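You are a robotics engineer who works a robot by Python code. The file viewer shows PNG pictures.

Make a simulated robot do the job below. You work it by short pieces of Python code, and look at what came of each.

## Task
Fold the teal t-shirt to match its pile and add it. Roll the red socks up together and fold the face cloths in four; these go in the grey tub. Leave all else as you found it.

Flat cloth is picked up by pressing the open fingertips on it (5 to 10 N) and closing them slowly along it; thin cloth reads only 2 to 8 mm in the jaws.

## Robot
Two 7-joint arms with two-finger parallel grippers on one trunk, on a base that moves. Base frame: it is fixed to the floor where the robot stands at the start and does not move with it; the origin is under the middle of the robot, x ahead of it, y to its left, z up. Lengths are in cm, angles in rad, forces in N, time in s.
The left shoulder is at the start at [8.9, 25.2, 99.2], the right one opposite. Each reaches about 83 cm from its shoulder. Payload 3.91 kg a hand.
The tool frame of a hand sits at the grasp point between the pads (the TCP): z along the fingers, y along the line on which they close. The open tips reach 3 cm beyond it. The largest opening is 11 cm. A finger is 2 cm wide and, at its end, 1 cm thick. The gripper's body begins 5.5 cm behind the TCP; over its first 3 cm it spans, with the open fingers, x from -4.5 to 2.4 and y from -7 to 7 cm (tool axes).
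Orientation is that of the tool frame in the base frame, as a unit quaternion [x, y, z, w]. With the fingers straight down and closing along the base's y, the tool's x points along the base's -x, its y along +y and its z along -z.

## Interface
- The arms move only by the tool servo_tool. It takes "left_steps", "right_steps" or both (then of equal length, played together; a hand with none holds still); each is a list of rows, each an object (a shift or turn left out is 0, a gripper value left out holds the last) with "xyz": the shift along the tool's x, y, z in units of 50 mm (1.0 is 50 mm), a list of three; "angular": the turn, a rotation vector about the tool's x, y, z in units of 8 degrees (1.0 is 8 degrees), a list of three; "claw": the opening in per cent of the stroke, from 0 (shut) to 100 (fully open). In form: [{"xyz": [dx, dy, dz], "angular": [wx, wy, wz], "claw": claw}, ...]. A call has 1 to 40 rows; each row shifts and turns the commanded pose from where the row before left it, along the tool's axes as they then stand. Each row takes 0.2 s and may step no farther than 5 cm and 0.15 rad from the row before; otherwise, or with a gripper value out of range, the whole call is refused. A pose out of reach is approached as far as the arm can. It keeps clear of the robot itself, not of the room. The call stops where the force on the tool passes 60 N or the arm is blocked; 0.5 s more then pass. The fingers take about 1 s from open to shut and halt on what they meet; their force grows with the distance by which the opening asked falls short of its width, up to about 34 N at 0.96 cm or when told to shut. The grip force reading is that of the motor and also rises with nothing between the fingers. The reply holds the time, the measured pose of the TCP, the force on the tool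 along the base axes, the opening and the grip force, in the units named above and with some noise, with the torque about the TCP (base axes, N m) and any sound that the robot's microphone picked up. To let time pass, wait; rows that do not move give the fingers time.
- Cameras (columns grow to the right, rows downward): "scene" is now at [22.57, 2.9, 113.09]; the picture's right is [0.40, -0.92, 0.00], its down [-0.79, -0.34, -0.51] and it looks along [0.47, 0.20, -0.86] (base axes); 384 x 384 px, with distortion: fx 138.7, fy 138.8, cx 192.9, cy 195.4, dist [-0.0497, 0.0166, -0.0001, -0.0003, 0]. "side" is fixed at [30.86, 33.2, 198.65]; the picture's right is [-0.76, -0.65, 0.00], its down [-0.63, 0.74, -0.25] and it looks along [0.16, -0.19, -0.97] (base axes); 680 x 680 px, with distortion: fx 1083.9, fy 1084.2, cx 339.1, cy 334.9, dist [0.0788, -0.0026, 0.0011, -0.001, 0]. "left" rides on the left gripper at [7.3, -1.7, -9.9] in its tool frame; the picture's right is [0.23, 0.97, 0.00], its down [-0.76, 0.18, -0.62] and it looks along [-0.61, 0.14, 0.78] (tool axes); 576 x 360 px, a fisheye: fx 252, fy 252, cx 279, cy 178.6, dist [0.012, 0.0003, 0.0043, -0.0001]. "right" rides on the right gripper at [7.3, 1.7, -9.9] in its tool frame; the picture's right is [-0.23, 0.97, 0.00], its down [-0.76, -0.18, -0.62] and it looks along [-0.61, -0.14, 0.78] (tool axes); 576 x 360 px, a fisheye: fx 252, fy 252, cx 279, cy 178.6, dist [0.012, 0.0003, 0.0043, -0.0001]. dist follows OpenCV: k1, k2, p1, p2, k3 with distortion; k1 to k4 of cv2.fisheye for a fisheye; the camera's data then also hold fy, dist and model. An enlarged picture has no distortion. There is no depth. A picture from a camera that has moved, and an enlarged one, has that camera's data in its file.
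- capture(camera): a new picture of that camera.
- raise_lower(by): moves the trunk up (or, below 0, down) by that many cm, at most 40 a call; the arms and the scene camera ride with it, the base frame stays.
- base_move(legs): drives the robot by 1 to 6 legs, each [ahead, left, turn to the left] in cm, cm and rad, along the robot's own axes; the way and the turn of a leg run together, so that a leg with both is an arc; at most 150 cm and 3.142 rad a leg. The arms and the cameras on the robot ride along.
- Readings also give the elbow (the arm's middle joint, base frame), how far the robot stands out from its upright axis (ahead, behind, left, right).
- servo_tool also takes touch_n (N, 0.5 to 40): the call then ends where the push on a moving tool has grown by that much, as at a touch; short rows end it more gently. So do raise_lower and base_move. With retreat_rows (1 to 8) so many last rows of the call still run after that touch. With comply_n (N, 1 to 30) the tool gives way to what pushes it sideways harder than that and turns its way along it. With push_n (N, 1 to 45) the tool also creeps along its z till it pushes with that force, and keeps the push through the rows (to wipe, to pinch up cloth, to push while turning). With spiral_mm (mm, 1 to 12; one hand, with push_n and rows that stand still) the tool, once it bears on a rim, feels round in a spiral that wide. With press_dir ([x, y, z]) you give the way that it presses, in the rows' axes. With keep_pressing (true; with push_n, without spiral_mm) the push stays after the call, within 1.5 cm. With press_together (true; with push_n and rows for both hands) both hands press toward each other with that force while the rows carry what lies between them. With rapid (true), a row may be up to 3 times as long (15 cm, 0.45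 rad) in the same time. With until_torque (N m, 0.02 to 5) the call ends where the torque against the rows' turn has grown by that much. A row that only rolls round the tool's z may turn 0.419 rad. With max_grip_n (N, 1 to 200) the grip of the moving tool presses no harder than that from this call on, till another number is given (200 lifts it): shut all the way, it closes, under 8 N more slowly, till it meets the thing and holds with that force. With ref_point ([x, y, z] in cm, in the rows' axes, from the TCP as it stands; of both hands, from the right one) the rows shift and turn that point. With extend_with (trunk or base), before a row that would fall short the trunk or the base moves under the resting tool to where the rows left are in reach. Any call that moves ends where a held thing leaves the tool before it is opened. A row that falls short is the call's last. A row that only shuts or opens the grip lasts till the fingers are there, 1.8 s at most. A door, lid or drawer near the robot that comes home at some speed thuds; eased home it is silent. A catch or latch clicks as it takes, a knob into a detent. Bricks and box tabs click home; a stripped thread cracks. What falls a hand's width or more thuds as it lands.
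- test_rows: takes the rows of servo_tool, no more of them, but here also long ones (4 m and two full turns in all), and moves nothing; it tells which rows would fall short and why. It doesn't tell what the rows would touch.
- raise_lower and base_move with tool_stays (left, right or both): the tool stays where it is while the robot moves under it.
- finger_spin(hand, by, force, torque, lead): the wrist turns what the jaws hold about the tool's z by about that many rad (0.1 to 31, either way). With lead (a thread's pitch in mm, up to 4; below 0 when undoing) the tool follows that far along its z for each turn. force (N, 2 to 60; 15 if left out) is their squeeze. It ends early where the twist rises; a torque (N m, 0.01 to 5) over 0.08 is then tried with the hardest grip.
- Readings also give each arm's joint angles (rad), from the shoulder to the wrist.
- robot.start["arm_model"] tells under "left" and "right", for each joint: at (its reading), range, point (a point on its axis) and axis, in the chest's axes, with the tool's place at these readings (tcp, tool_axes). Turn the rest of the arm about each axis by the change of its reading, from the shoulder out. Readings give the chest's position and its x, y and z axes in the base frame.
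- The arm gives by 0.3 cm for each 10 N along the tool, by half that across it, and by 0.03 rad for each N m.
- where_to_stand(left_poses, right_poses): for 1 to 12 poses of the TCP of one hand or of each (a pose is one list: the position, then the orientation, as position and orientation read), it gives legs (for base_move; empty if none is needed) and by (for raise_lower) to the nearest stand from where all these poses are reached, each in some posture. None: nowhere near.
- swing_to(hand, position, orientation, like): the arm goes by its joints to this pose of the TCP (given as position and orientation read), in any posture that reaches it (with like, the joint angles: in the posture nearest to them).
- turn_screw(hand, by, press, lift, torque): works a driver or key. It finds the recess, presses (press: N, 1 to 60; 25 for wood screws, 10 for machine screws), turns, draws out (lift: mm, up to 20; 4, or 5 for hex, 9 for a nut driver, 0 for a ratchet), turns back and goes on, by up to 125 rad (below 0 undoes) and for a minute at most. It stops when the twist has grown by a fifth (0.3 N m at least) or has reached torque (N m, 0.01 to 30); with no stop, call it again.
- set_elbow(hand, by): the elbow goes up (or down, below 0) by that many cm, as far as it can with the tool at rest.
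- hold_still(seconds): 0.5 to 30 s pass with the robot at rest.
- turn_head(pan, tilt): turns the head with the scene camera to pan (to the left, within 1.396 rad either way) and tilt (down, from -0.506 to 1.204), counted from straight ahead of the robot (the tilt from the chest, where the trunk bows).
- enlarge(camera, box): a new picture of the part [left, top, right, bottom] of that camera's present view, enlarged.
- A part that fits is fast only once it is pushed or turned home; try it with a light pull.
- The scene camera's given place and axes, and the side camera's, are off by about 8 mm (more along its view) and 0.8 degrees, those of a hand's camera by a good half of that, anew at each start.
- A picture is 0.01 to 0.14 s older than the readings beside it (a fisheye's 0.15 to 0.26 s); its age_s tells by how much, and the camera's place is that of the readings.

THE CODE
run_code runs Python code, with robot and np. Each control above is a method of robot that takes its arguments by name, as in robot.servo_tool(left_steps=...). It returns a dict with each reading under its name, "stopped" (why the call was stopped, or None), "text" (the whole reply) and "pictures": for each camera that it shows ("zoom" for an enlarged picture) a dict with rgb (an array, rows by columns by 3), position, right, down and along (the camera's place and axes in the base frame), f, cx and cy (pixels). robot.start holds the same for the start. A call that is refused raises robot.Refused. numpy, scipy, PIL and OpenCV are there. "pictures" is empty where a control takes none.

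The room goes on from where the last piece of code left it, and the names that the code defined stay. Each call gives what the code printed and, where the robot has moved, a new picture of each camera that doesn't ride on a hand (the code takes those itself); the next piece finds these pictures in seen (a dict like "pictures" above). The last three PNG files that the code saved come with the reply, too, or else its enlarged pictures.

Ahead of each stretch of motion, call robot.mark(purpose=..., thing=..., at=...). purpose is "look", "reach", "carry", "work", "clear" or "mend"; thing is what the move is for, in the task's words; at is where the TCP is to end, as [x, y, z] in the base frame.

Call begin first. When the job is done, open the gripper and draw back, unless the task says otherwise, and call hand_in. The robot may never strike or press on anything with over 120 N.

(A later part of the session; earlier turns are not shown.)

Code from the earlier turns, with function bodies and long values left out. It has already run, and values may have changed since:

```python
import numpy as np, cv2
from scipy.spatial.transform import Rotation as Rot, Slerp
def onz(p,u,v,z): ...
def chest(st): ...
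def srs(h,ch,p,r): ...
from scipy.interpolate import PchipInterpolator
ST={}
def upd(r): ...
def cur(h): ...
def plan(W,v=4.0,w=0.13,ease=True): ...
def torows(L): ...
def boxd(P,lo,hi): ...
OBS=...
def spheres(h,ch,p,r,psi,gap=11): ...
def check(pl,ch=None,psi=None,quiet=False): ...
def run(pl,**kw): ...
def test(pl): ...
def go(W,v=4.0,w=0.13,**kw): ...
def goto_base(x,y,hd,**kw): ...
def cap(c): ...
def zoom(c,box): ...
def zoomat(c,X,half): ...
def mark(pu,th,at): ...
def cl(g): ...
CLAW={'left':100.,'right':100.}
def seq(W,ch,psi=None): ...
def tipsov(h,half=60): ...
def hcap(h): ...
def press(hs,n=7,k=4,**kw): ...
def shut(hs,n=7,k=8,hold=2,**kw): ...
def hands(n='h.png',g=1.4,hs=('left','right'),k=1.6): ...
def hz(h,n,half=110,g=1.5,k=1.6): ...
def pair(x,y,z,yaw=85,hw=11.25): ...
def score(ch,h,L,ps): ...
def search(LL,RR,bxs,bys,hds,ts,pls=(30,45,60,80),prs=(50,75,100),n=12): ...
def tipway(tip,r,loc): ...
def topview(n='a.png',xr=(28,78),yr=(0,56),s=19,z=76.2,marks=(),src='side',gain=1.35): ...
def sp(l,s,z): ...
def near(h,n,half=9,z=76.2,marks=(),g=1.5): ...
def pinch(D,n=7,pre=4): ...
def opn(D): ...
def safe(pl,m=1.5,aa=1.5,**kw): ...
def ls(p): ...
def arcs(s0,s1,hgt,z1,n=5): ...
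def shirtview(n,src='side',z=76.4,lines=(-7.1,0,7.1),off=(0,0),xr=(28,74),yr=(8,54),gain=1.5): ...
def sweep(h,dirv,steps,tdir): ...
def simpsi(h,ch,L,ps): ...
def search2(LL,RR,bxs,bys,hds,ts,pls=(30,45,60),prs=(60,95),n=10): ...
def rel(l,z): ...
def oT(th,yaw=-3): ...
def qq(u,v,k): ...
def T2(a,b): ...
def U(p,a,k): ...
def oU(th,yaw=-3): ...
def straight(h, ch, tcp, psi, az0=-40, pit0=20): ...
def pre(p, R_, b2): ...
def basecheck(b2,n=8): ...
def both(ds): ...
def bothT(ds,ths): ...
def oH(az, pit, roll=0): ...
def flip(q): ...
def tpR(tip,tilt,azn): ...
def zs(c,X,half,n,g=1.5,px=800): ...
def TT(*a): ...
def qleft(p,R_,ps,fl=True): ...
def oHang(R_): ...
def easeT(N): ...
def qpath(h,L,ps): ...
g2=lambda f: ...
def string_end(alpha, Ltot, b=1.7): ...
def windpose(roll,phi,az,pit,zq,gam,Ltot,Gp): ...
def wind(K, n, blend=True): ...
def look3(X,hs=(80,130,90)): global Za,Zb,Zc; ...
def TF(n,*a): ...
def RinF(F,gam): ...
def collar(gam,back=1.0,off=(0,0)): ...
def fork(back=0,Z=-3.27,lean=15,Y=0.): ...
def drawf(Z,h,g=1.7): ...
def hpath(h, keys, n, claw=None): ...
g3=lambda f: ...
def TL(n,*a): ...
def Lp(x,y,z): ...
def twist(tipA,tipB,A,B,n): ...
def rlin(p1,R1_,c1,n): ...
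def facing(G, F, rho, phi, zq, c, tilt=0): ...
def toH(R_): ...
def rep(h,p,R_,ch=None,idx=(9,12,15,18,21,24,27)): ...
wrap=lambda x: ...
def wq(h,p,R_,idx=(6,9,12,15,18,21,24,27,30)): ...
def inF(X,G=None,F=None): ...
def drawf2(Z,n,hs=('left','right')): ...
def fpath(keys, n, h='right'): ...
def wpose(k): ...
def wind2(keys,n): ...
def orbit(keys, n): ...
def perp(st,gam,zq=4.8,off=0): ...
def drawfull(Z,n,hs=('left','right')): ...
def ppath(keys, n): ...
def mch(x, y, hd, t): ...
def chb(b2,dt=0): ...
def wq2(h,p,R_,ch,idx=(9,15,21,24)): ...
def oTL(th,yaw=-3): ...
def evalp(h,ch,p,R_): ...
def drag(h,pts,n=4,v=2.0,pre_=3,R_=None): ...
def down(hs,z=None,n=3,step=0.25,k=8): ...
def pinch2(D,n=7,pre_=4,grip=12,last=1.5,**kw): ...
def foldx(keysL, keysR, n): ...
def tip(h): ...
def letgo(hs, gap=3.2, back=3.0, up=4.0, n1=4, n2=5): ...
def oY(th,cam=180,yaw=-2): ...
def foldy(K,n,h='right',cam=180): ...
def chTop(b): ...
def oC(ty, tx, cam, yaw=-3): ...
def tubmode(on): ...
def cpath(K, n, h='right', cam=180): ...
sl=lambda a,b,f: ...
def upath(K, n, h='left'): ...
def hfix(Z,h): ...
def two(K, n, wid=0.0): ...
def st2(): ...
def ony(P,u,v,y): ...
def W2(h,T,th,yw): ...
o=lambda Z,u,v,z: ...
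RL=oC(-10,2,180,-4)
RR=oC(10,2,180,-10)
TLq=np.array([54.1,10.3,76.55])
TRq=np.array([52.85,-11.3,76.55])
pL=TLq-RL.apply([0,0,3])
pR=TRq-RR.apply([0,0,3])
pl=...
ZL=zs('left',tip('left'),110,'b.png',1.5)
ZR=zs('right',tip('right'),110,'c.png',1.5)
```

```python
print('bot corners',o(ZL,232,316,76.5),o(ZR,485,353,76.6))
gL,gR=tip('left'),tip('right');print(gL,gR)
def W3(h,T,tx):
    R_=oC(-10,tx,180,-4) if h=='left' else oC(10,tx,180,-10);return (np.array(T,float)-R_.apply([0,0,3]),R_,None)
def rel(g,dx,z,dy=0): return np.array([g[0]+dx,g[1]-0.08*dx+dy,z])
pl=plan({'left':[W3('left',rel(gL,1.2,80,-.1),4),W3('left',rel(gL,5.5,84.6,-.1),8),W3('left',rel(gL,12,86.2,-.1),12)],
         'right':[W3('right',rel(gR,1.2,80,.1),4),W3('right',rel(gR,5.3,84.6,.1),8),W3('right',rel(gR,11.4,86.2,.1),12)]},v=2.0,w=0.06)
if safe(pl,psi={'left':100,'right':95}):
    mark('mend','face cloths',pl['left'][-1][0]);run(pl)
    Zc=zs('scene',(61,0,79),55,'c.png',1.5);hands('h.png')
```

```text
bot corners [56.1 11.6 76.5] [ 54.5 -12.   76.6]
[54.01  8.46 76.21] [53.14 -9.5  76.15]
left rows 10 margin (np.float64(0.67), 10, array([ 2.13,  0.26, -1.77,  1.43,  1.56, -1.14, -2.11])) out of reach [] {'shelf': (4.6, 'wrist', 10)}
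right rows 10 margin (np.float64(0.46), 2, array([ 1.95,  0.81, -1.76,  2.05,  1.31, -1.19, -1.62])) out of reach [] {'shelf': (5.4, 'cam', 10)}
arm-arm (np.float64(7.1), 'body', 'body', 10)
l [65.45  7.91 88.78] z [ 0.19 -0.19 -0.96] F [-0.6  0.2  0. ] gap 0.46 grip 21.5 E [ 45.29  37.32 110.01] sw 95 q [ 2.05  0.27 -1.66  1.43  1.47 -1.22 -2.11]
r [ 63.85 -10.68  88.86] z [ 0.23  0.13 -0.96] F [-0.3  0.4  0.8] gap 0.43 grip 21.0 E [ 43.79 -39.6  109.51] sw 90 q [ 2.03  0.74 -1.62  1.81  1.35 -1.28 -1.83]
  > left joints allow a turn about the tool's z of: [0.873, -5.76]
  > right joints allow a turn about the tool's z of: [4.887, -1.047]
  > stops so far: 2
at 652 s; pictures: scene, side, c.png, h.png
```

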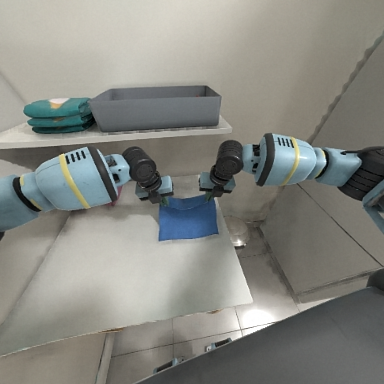

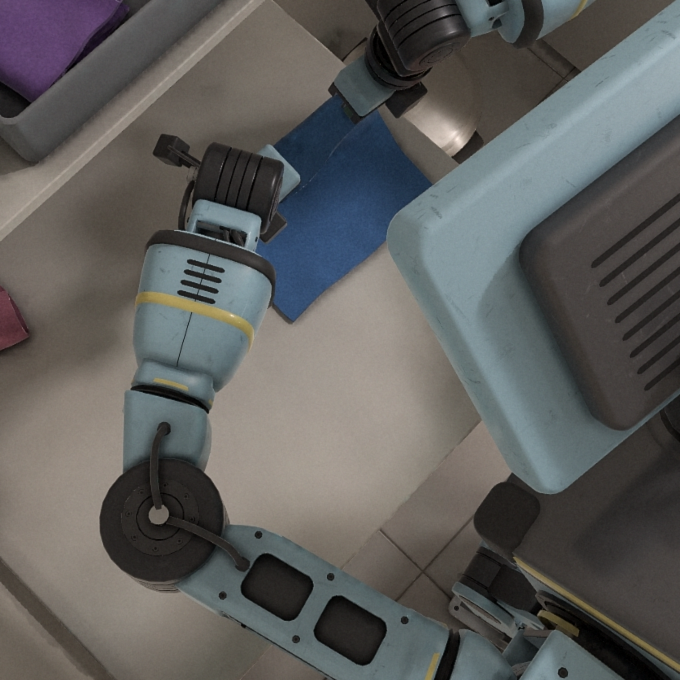

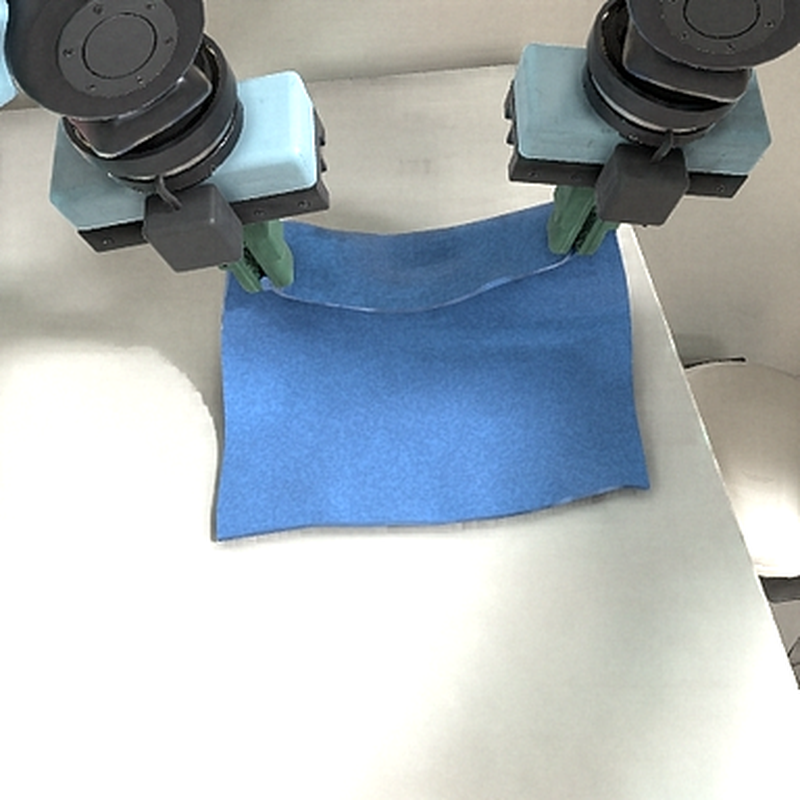

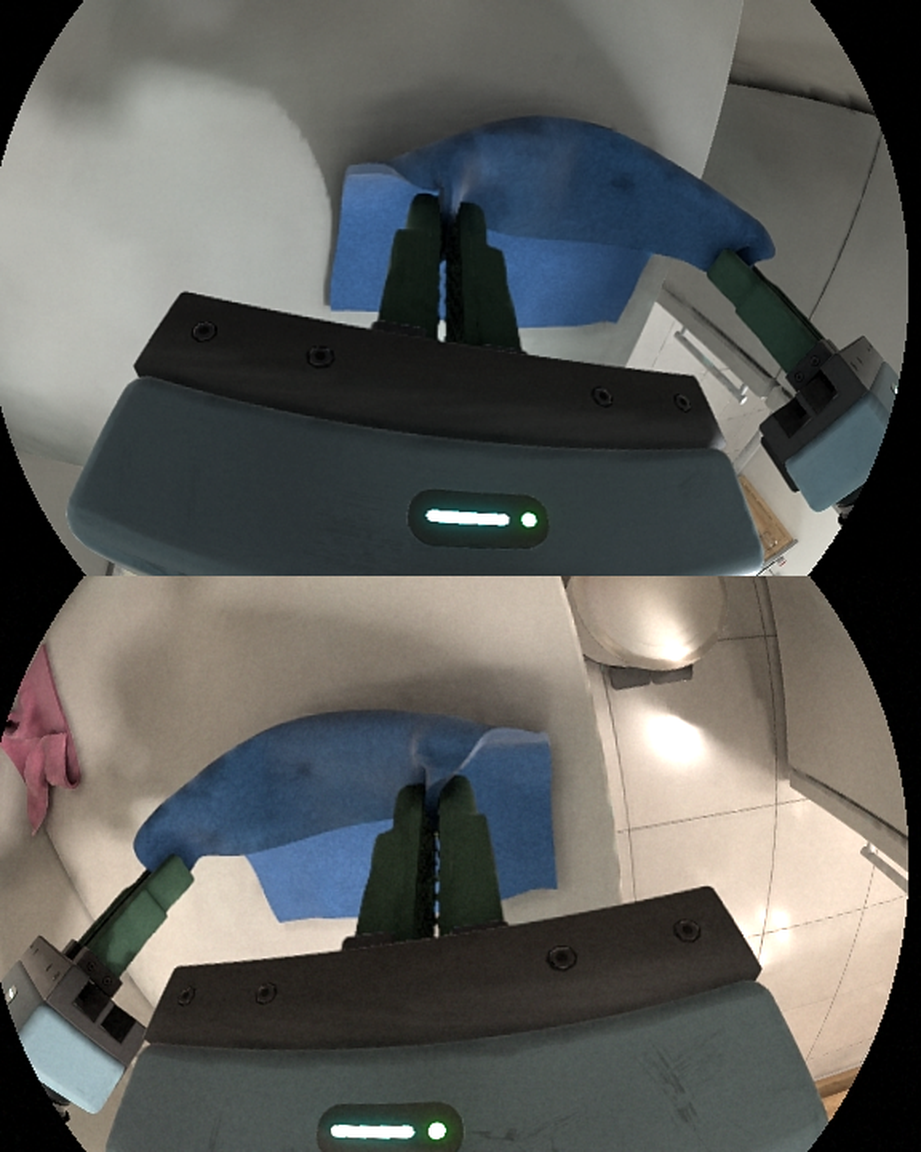

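```python
PL=hcap('left');PR=hcap('right')
print(onz(PL,331/1.6,306/1.6,76.5),onz(PR,557/1.6,311/1.6,76.6))
pl=plan({'left':[W3('left',rel(gL,7.2,84.2,0),9),W3('left',rel(gL,3.8,80.6,0.1),6),W3('left',rel(gL,2.5,77.7,0.2),4)],
         'right':[W3('right',rel(gR,6.8,84.2,0),9),W3('right',rel(gR,3.5,80.6,-.1),6),W3('right',rel(gR,2.2,77.7,-.3),4)]},v=1.6,w=0.06)
if safe(pl,psi={'left':100,'right':95}):
    mark('work','face cloths',pl['left'][-1][0]);run(pl)
    Zc=zs('scene',(61,0,77),48,'a.png',1.5)
    ZL=zs('left',tip('left')+[3,0,-1],130,'b.png',1.5);ZR=zs('right',tip('right')+[3,0,-1],130,'c.png',1.5)
```

```text
[56.79 11.81 76.5 ] [ 54.41 -12.55  76.6 ]
left rows 10 margin (np.float64(0.66), 0, array([ 2.13,  0.26, -1.77,  1.43,  1.56, -1.14, -2.11])) out of reach [] {'shelf': (4.6, 'wrist', 0)}
right rows 10 margin (np.float64(0.51), 8, array([ 1.97,  0.8 , -1.75,  2.01,  1.32, -1.19, -1.66])) out of reach [] {'shelf': (5.6, 'cam', 0)}
arm-arm (np.float64(6.9), 'body', 'body', 0)
l [56.34  9.01 80.67] z [ 0.06 -0.17 -0.98] F [-0.5  0.1  0.3] gap 0.46 grip 21.3 E [ 44.02  40.21 106.29] sw 95 q [ 1.95  0.36 -1.76  1.69  1.41 -1.17 -1.93]
r [ 55.1  -10.41  80.61] z [ 0.1   0.16 -0.98] F [0.3 0.2 0.7] gap 0.43 grip 21.3 E [ 41.9  -41.41 105.59] sw 90 q [ 1.87  0.81 -1.69  2.    1.27 -1.21 -1.67]
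  > left joints allow a turn about the tool's z of: [1.047, -5.061]
  > right joints allow a turn about the tool's z of: [5.061, -1.396]
  > stops so far: 2
at 654 s; pictures: scene, side, a.png, b.png, c.png
```

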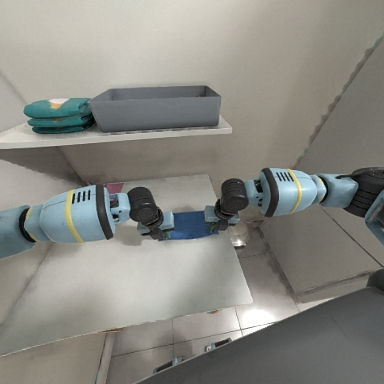

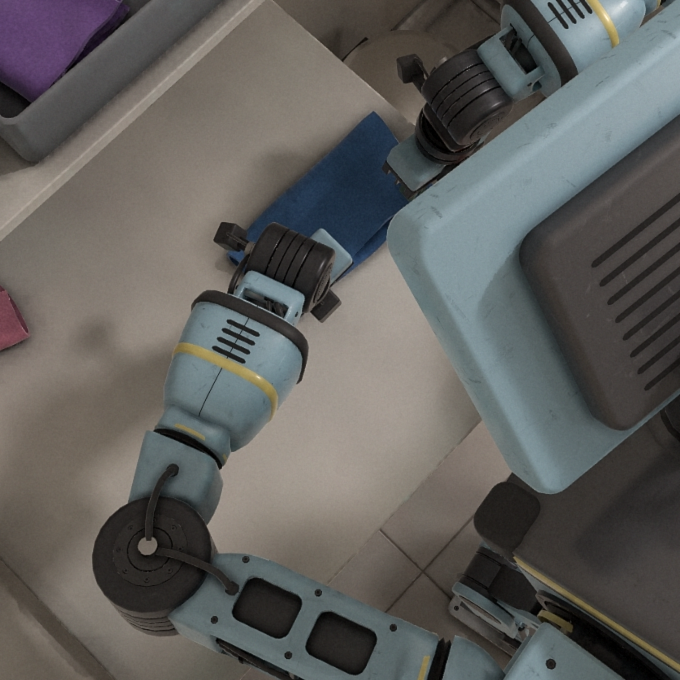

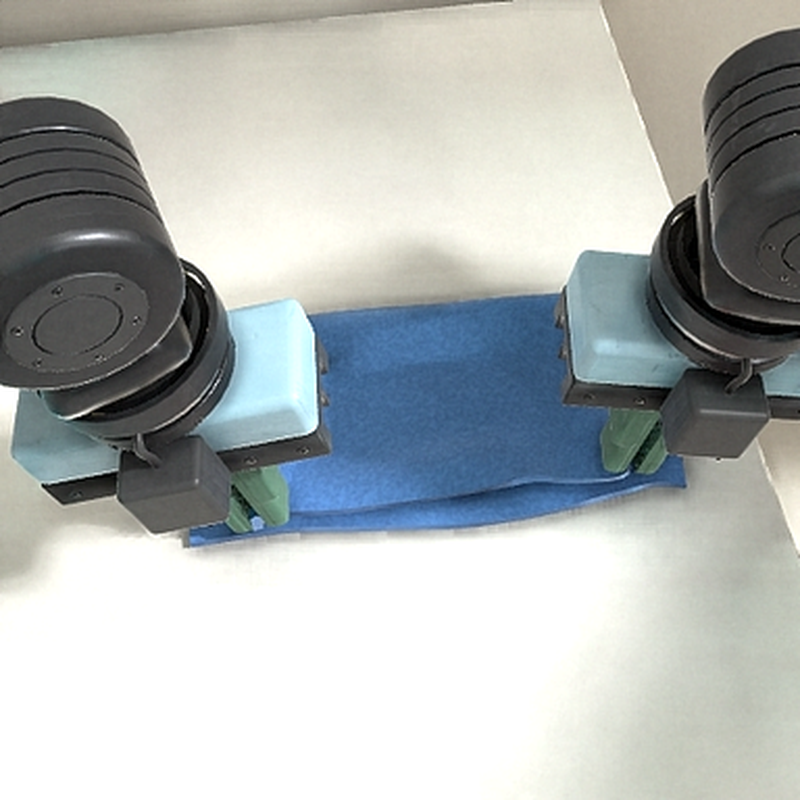

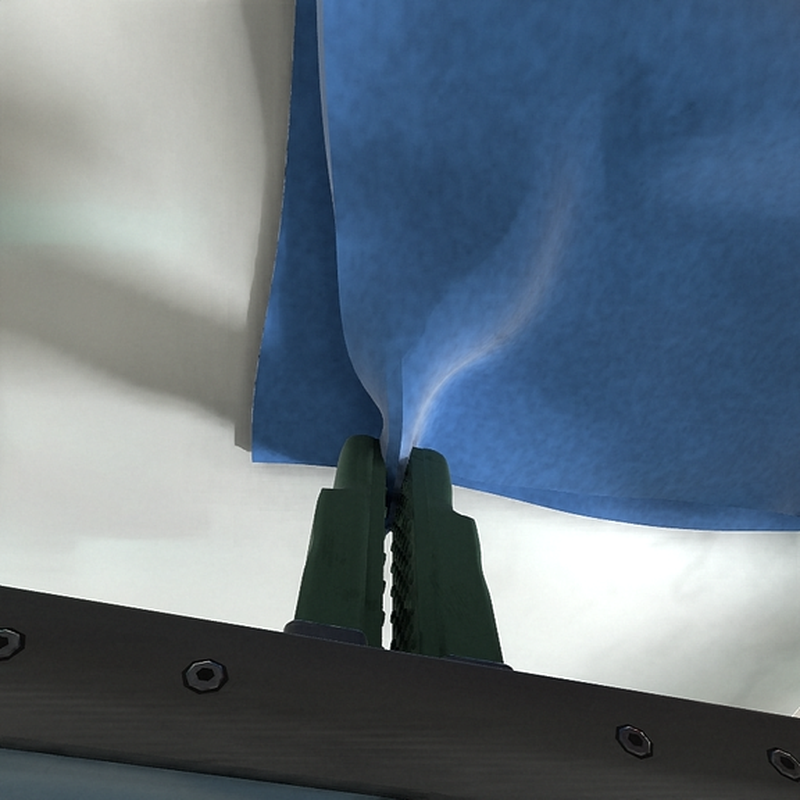

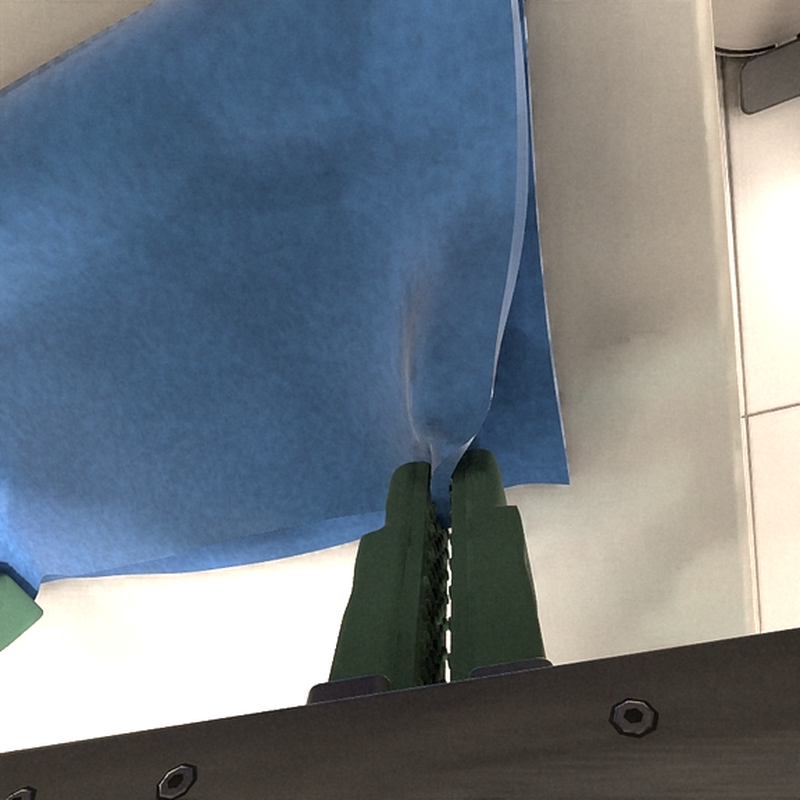

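```python
ch=chest(ST);chT=chTop((14,11.5,23));chM=chTop((7.75,3.6,3.5))
for T,th in[((72,25,85),25),((74,26,84),30),((70,24,86),15),((72,28,84),20)]:
    R_=oU(th);P=np.array(T,float)-R_.apply([0,0,3])
    print(T,th,[evalp('left',c,P,R_) for c in(ch,chM,chT)]);wq2('left',P.round(1),R_,ch,idx=(20,))
```

```text
(72, 25, 85) 25 ['d50 Ey47 30..135', 'd59 Ey39 30..135', 'd61 Ey38 45..115']
left [70.7 25.1 87.7] maxEy 47.0
   psi 100 [ 2.11  0.58 -1.8   1.53  1.24 -1.08 -2.19] E [ 41.  47. 111.] {'shelf': 4.9, 'tub': 8.8, 'lwall': 2.3, 'table': 15.5}
(74, 26, 84) 30 ['d50 Ey47 30..135', 'd60 Ey38 30..135', 'd62 Ey37 50..105']
left [72.5 26.1 86.6] maxEy 47.0
   psi 100 [ 2.07  0.59 -1.8   1.5   1.14 -1.   -2.17] E [ 41.  47. 110.] {'shelf': 5.3, 'tub': 9.6, 'lwall': 2.0, 'table': 13.9}
(70, 24, 86) 15 ['d51 Ey45 30..135', 'd60 Ey37 30..135', 'd62 Ey35 -']
left [69.2 24.  88.9] maxEy 45.0
   psi 100 [ 2.14  0.52 -1.78  1.45  1.45 -1.22 -2.29] E [ 42.  45. 112.] {'shelf': 2.8, 'tub': 6.2, 'lwall': 3.9, 'table': 17.6}
(72, 28, 84) 20 ['d52 Ey47 30..135', 'd60 Ey38 40..135', 'd63 Ey37 60..100']
left [71.  28.1 86.8] maxEy 48.0
   psi 100 [ 2.09  0.6  -1.79  1.44  1.36 -1.11 -2.33] E [ 41.  47. 111.] {'shelf': 3.4, 'tub': 8.4, 'lwall': 1.8, 'table': 15.1}
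at 654 s; pictures: none, as the robot has not moved
```

```python
Rr=oY(-6,180,-5);Pr=np.array([60.3,9.9,80.5])
SR=spheres('right',ch,Pr,Rr,85)[0]
res=[]
for x in(64,67,70,73):
  for y in(20,22,24,26):
    for z in(84,88,92,96,100):
      for nm,fo in(('U',oU),('TL',oTL)):
        for th in(10,20,30):
            R_=fo(th);P=np.array([x,y,z],float)-R_.apply([0,0,3]);s=spheres('left',ch,P,R_,100)
            if s is None: continue
            S=s[0];Pp=np.array([a[1] for a in S]);rd=np.array([a[2] for a in S])
            cl_=min(float((boxd(Pp,*OBS[k])-rd).min()) for k in('shelf','tub','lwall'))
            aa=min(np.linalg.norm(a[1]-b[1])-a[2]-b[2] for a in S for b in SR)
            o2=srs('left',chT,P,R_)
            if o2 is None or o2[2].max()<0.15 or s[1]<0.15: continue
            res.append((round(min(cl_,aa),1),round(cl_,1),round(aa,1),x,y,z,nm,th))
res.sort(reverse=True);print(*res[:10],sep='\n');print(evalp('right',ch,Pr,Rr))
```

```text
(3.7, 3.7, np.float64(4.2), 64, 20, 100, 'TL', 10)
(3.3, 3.3, np.float64(5.3), 64, 22, 100, 'TL', 10)
(2.8, 2.8, np.float64(2.9), 67, 20, 100, 'TL', 20)
(2.7, 2.7, np.float64(4.2), 67, 22, 100, 'TL', 20)
(2.7, 2.7, np.float64(3.7), 64, 20, 100, 'TL', 20)
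(2.7, 2.7, np.float64(2.7), 64, 20, 100, 'U', 20)
(np.float64(2.5), 3.0, np.float64(2.5), 64, 22, 96, 'TL', 10)
(np.float64(2.3), 2.6, np.float64(2.3), 70, 24, 88, 'TL', 20)
(2.3, 2.3, np.float64(3.2), 67, 22, 100, 'U', 20)
(2.3, 2.3, np.float64(2.9), 73, 24, 88, 'TL', 30)
d56 Ey0 45..135
at 654 s; pictures: none, as the robot has not moved
```

```python
out={}
for h,s in(('left',1),('right',-1)):
    p,R_=cur(h);g0=ST[h+'_finger_gap'];yv=R_.apply([0,1,0]);yv=yv*np.sign(yv[1]*s);L=[(p,R_,0.)]
    p=p+[-0.3,0,0]
    L.append((p,R_,0.))
    for g,dz in[(1.5,0.1),(2.6,0.3),(3.7,0.7),(4.2,1.8),(4.2,3.2),(4.2,4.2)]: L.append((p+yv*(g-g0)/2+[0,0,dz],R_,cl(g)))
    out[h]=L
if safe(out,psi={'left':95,'right':90}):
    mark('clear','face cloths',out['left'][-1][0]);run(out)
    Zc=zs('scene',(61,0,77),48,'a.png',1.5)
    ZL=zs('left',(61,9,77),120,'b.png',1.5);ZR=zs('right',(60,-10,77),120,'c.png',1.5)
```

```text
left rows 7 margin (np.float64(0.76), 7, array([ 2.02,  0.43, -1.73,  1.76,  1.48, -1.21, -1.94])) out of reach [] {}
right rows 7 margin (np.float64(0.44), 7, array([ 1.89,  0.88, -1.6 ,  2.07,  1.34, -1.29, -1.7 ])) out of reach [] {}
arm-arm (np.float64(7.9), 'body', 'body', 1)
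l [56.14 10.86 84.5 ] z [ 0.06 -0.18 -0.98] F [-0.5  0.2  0. ] gap 4.16 grip 0.0 E [ 43.41  42.42 108.2 ] sw 95 q [ 2.    0.43 -1.71  1.76  1.46 -1.23 -1.94]
r [ 54.53 -12.29  84.48] z [ 0.1   0.16 -0.98] F [-0.1  0.2  0.8] gap 4.21 grip 0.1 E [ 40.6  -43.41 107.4 ] sw 90 q [ 1.93  0.88 -1.64  2.06  1.35 -1.27 -1.7 ]
  > left joints allow a turn about the tool's z of: [1.047, -5.236]
  > right joints allow a turn about the tool's z of: [4.712, -1.222]
  > stops so far: 2
at 656 s; pictures: scene, side, a.png, b.png, c.png
```

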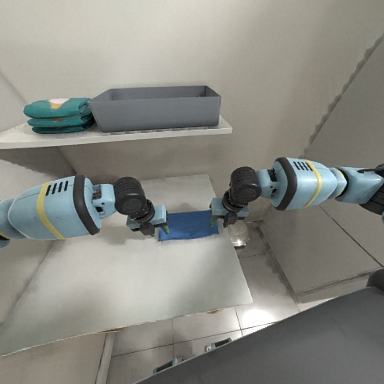

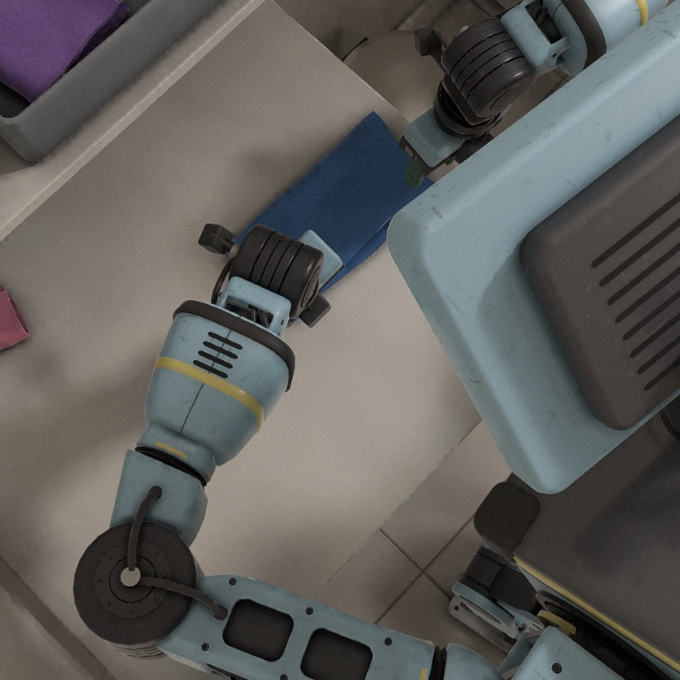

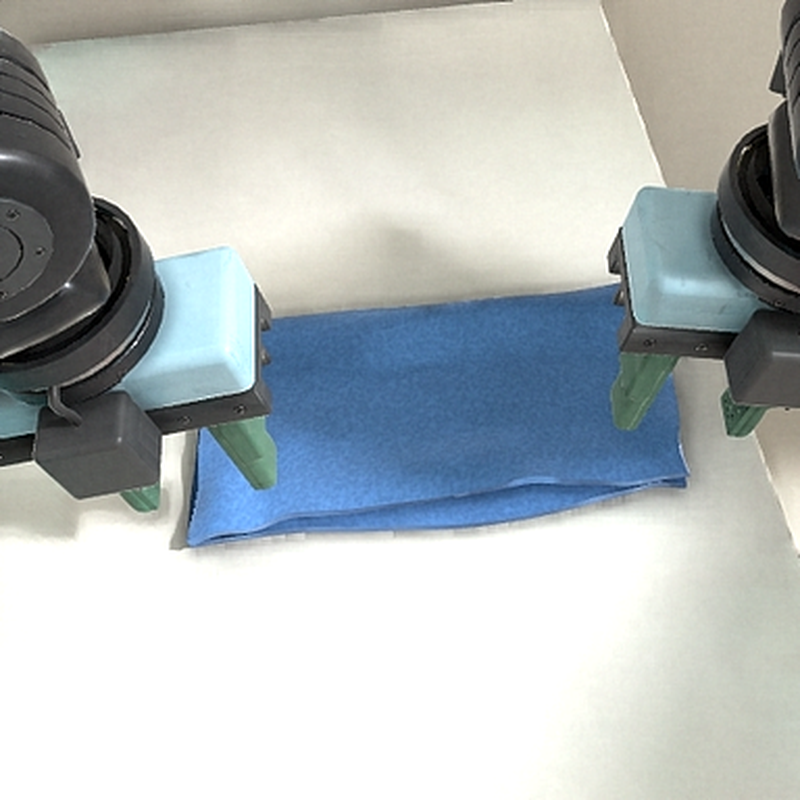

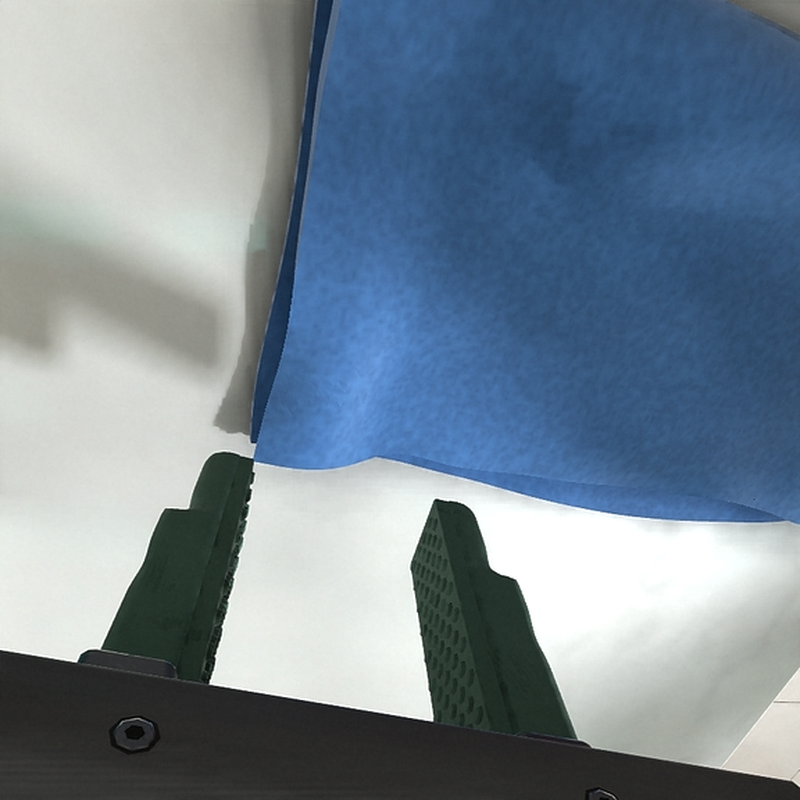

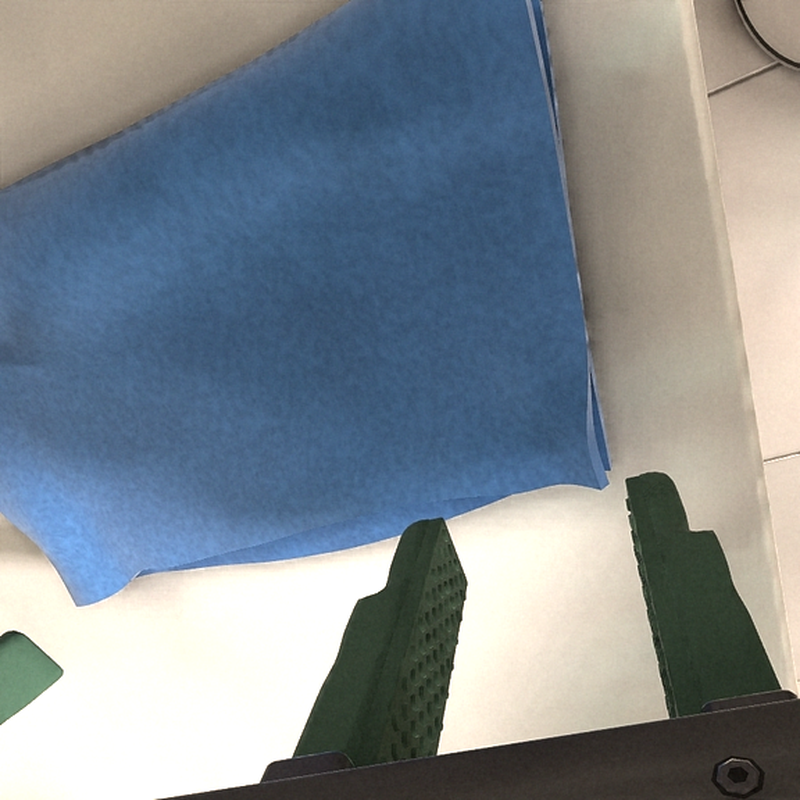

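```python
print('L side',o(ZL,252,440,76.5),o(ZL,280,260,76.5),o(ZL,315,5,76.6));print('R side',o(ZR,609,470,76.5),o(ZR,585,320,76.5),o(ZR,542,5,76.6))
YAW=-5
RLp=oU(16);PLp=np.array([64.5,21.5,100])-RLp.apply([0,0,3])
Rr=oY(-6,180,YAW);Pr=np.array([60.4,9.3,82.3])
pl=plan({'left':[((60,16,93),sl(cur('left')[1],RLp,0.6),None),((62.8,20.5,100.5),sl(cur('left')[1],RLp,0.9),None),(PLp,RLp,None)],
         'right':[((56,-7,85),sl(cur('right')[1],Rr,0.25),None),((58.5,1,84.8),sl(cur('right')[1],Rr,0.6),None),(Pr,Rr,cl(4.3))]},v=3.0,w=0.1)
if safe(pl,psi={'left':100,'right':88}):
    mark('reach','face cloths',Pr);run(pl)
    ZR=zs('right',(61,9,77),120,'c.png',1.5);Zc=zs('scene',(61,0,77),48,'a.png',1.5)
```

```text
L side [56.2 11.8 76.5] [60.9 11.4 76.5] [65.7 11.1 76.6]
R side [ 54.1 -12.6  76.5] [ 58.3 -13.4  76.5] [ 64.2 -14.8  76.6]
left rows 11 margin (np.float64(0.56), 10, array([ 2.4 ,  0.57, -1.72,  1.68,  1.62, -1.42, -2.16])) out of reach [] {'shelf': (2.6, 'cam', 8), 'tub': (4.7, 'cam', 10), 'lwall': (2.6, 'elbow', 9)}
right rows 11 margin (np.float64(0.42), 11, array([ 1.93,  0.02, -1.67,  1.22,  1.44, -1.53, -1.78])) out of reach [] {}
arm-arm (np.float64(2.2), 'body', 'wrist', 11)
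l [ 63.78  21.59 102.88] z [ 0.27 -0.02 -0.96] F [-0.8  0.1 -0.3] gap 4.16 grip 0.1 E [ 40.38  46.71 118.49] sw 95 q [ 2.34  0.58 -1.63  1.67  1.57 -1.48 -2.16]
r [60.34  9.28 82.32] z [-0.01 -0.1  -0.99] F [-0.1  0.   1. ] gap 4.21 grip 0.0 E [ 48.82 -16.9  106.4 ] sw 90 q [ 1.95  0.02 -1.69  1.22  1.47 -1.51 -1.78]
  > left joints allow a turn about the tool's z of: [0.698, -5.061]
  > right joints allow a turn about the tool's z of: [5.061, -1.222]
  > stops so far: 2
at 659 s; pictures: scene, side, c.png, a.png
```

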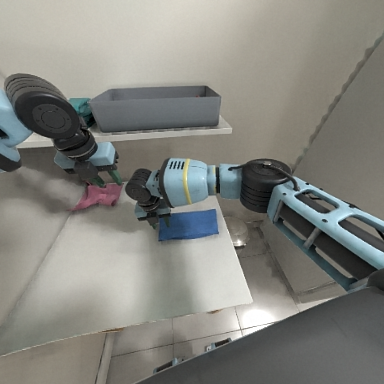

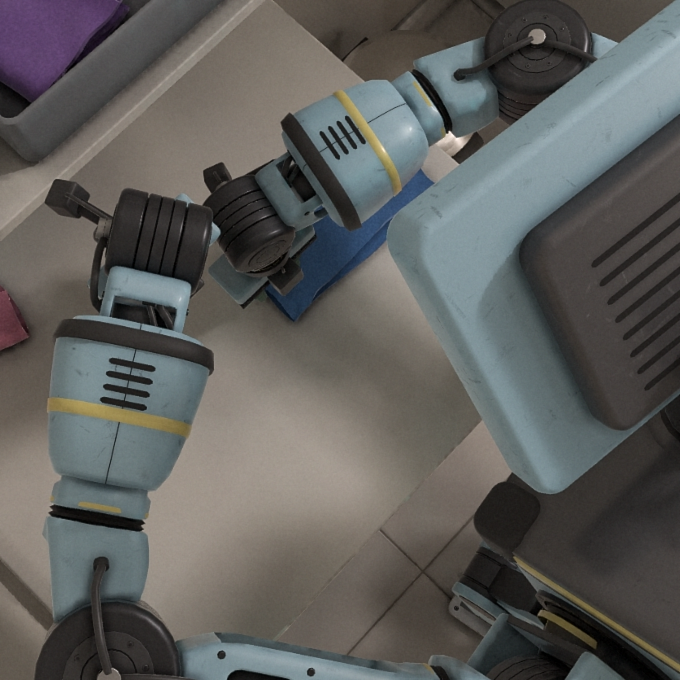

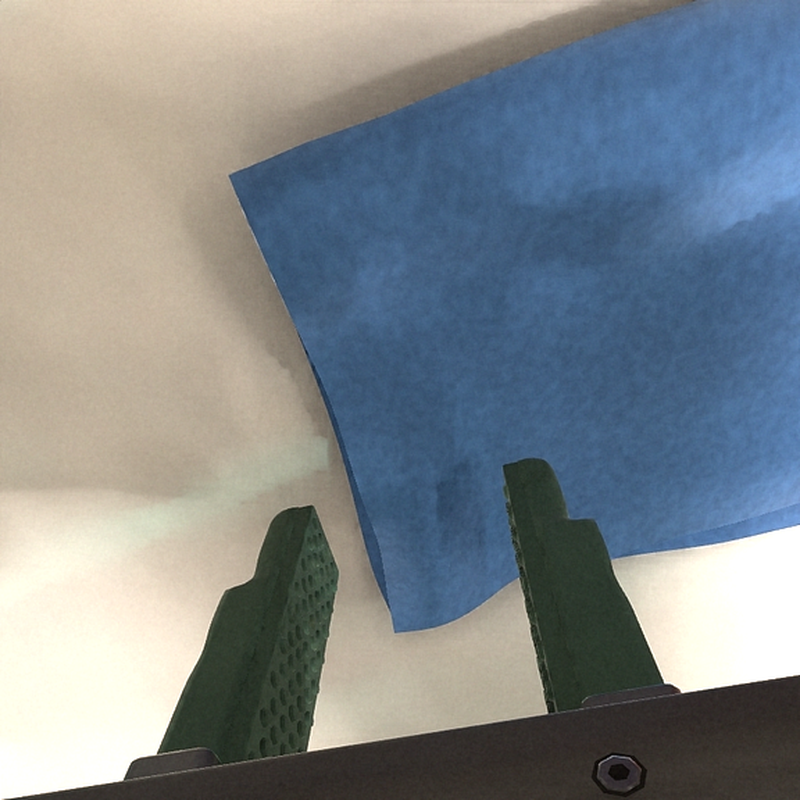

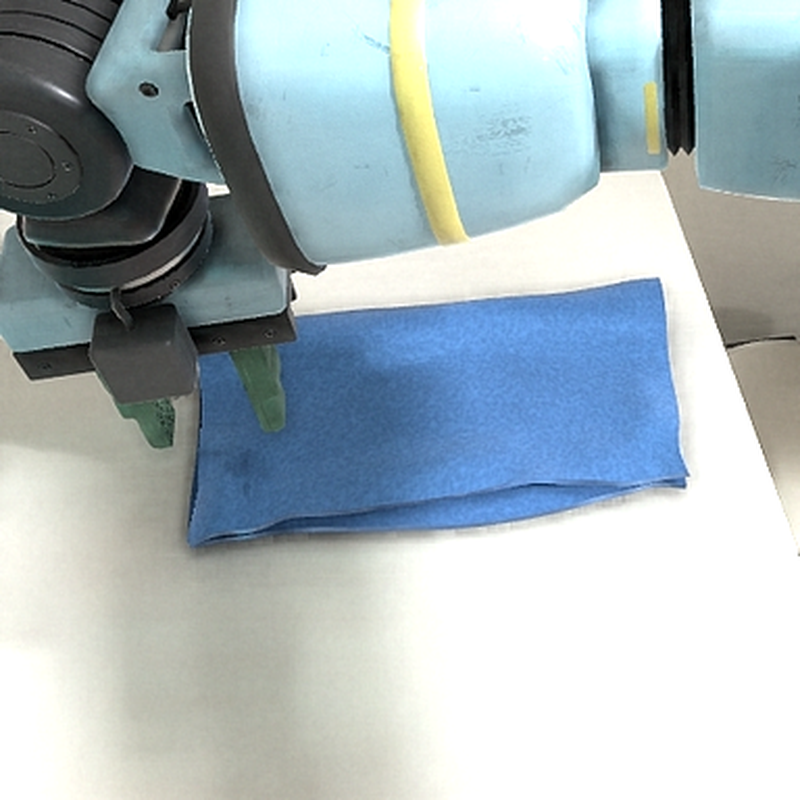

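```python
print('side',o(ZR,393,630,77),o(ZR,370,560,76.5),o(ZR,342,462,76.5),o(ZR,305,345,76.7),o(ZR,230,175,78));print(tip('right'))
ey=onz(ZR,342/ZR['k'],462/ZR['k'],76.5);print(ey)
```

```text
side [55.8 11.1 77. ] [58.1 11.  76.5] [61.2 10.5 76.5] [64.2 10.2 76.7] [67.6 10.  78. ]
[60.31  8.98 79.34]
[61.22 10.52 76.5 ]
at 659 s; pictures: none, as the robot has not moved
```

```python
pR=np.array([60.45,9.3,79.5])
pl=plan({'right':[(pR+[0,0,0.8],Rr,None),(pR,None,None)]},v=[1.0,0.4])
mark('reach','face cloths',pR);r=run(pl)
ZR=zs('right',tip('right'),110,'b.png',1.5)
mark('work','face cloths',pR);r=pinch2({'right':1},grip=24,last=2.0,pre_=3)
ZR=zs('right',tip('right'),110,'c.png',1.5);print(tip('right'))
```

```text
l [ 63.76  21.58 102.86] z [ 0.27 -0.02 -0.96] F [-0.8  0.2 -0.3] gap 4.16 grip 0.0 E [ 40.38  46.71 118.49] sw 95 q [ 2.33  0.58 -1.63  1.67  1.57 -1.48 -2.16]
r [60.52  9.27 79.5 ] z [-0.01 -0.11 -0.99] F [0.1 0.4 1.5] gap 4.21 grip 0.1 E [ 48.39 -16.28 104.79] sw 90 q [ 1.9   0.01 -1.71  1.17  1.44 -1.48 -1.8 ]
  > right joints allow a turn about the tool's z of: [4.887, -1.222]
  > stops so far: 2
l [ 63.73  21.59 102.87] z [ 0.27 -0.02 -0.96] F [-0.8  0.1 -0.4] gap 4.16 grip 0.0 E [ 40.38  46.71 118.49] sw 95 q [ 2.33  0.58 -1.63  1.67  1.57 -1.48 -2.16]
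r [60.39  7.87 79.32] z [-0.01 -0.1  -0.99] F [0.5 1.3 7. ] gap 1.16 grip 19.5 E [ 48.61 -17.91 104.61] sw 90 q [ 1.9   0.05 -1.71  1.23  1.42 -1.48 -1.79]
  > right joints allow a turn about the tool's z of: [4.887, -1.222]
  > stops so far: 2
[60.36  7.56 76.34]
at 663 s; pictures: scene, side, b.png, c.png
```

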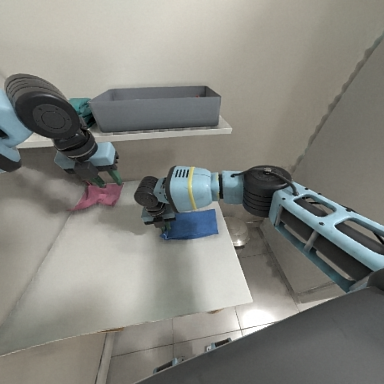

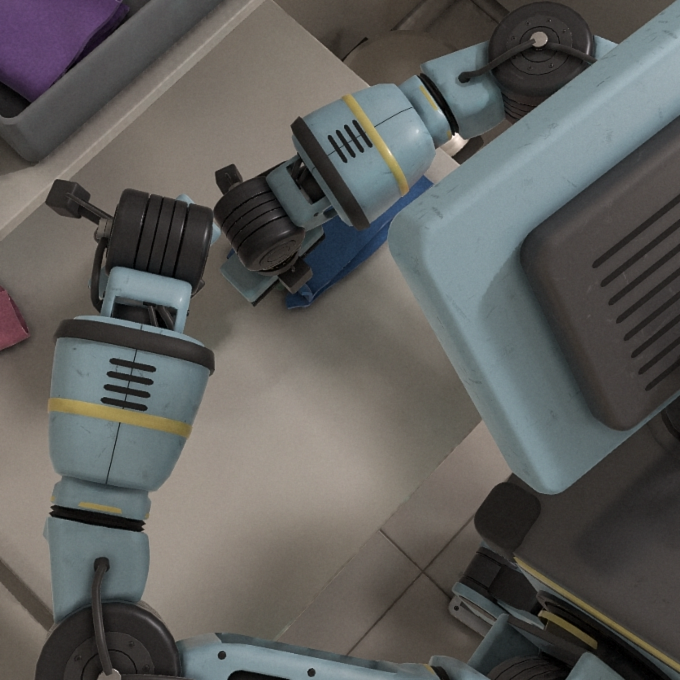

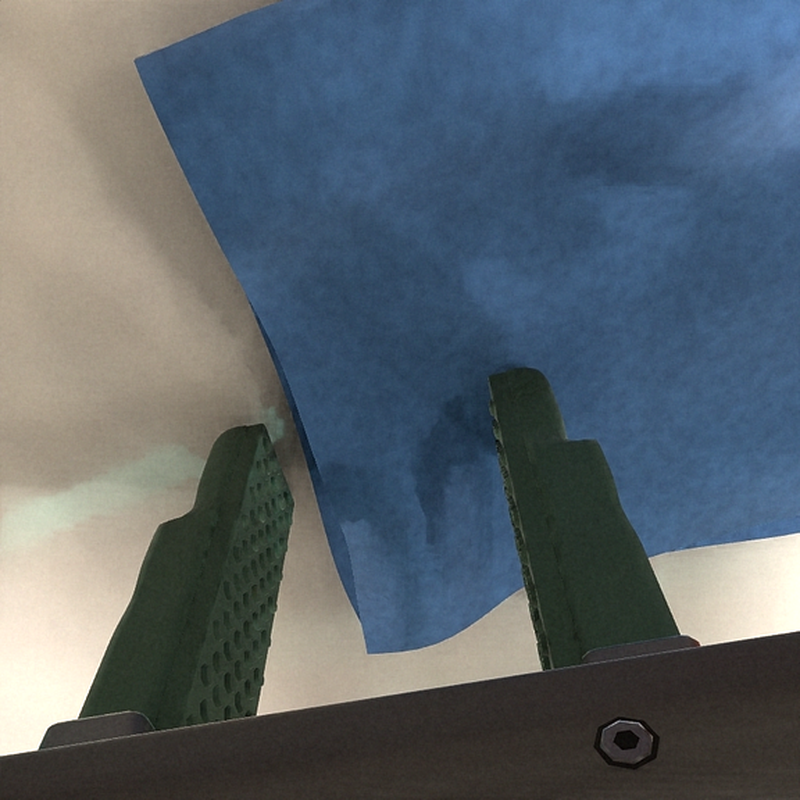

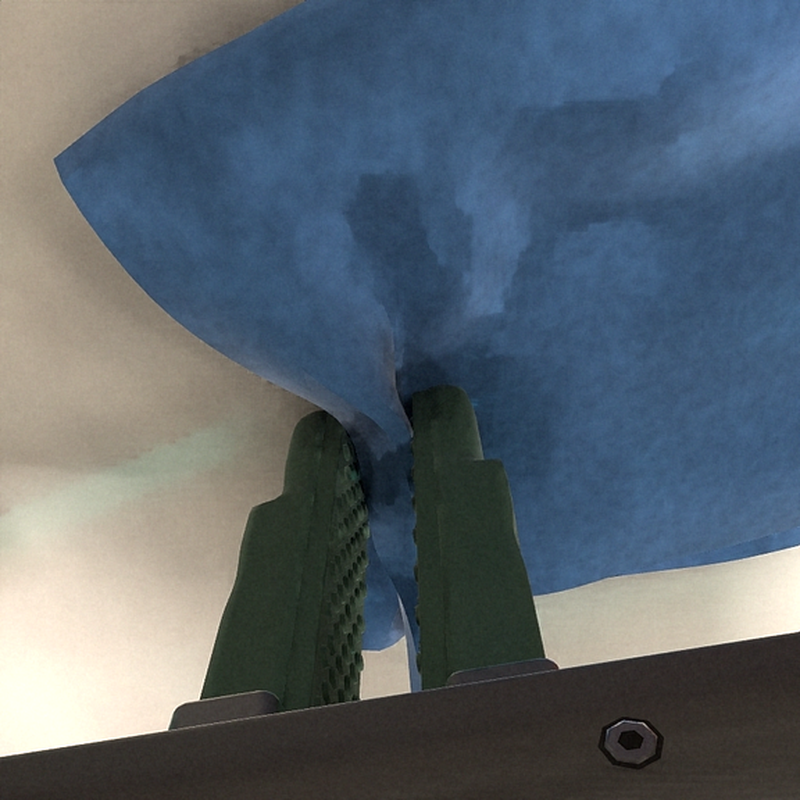

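```python
def ypath(K,n,h='right'):
    # keys: fraction, tip xyz, lean to +y, yaw
    fs=easeT(n);A=PchipInterpolator([k[0] for k in K],np.array([k[1:] for k in K],float))(fs)
    L=[(a[:3]-oY(a[3],180,a[4]).apply([0,0,3]),oY(a[3],180,a[4]),CLAW[h]) for a in A];p,R_=cur(h);dp=p-L[0][0];dR=(R_*L[0][1].inv()).as_rotvec()
    L=[(a+dp*(1-f),Rot.from_rotvec(dR*(1-f))*b,c) for (a,b,c),f in zip(L,fs)]
    print(h,'start off',dp.round(1),'max step',round(max((x[1].inv()*y[1]).magnitude() for x,y in zip(L[:-1],L[1:])),3));return {h:L}
T0=tip('right')
pl=ypath([(0,*T0,-6,-5),(.22,60.25,6.0,80.6,6,-6),(.5,59.8,0,83.4,24,-8),(.78,59.3,-6.3,82.3,44,-10),(1,58.9,-10.3,79.4,57,-11)],16)
if safe(pl,psi={'left':95,'right':88}):
    mark('work','face cloths',pl['right'][-1][0]);run(pl)
    ZR=zs('right',(60,-8,78),130,'c.png',1.5);Zc=zs('scene',(61,-5,77),40,'a.png',1.5);Z1=zs('side',(61,-6,77),100,'b.png',1.7)
```

```text
right start off [-0. -0.  0.] max step 0.086
right rows 16 margin (np.float64(0.27), 16, array([ 1.44,  1.06, -1.35,  1.79,  2.12, -0.6 , -2.73])) out of reach [] {'table': (4.9, 'body', 16)}
arm-arm (np.float64(5.2), 'body', 'wrist', 1)
l [ 63.76  21.59 102.91] z [ 0.27 -0.02 -0.96] F [-0.6  0.3 -0.2] gap 4.16 grip 0.1 E [ 40.38  46.71 118.49] sw 95 q [ 2.33  0.58 -1.63  1.67  1.57 -1.48 -2.16]
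r [ 58.38 -12.97  80.85] z [ 0.16  0.82 -0.55] F [-0.1  0.3  1.1] gap 1.19 grip 21.5 E [ 32.39 -47.7   99.2 ] sw 85 q [ 1.34  1.05 -1.23  1.79  2.05 -0.64 -2.7 ]
  > right joints allow a turn about the tool's z of: [6.283, -0.349]
  > stops so far: 2
at 666 s; pictures: scene, side, c.png, a.png, b.png
```

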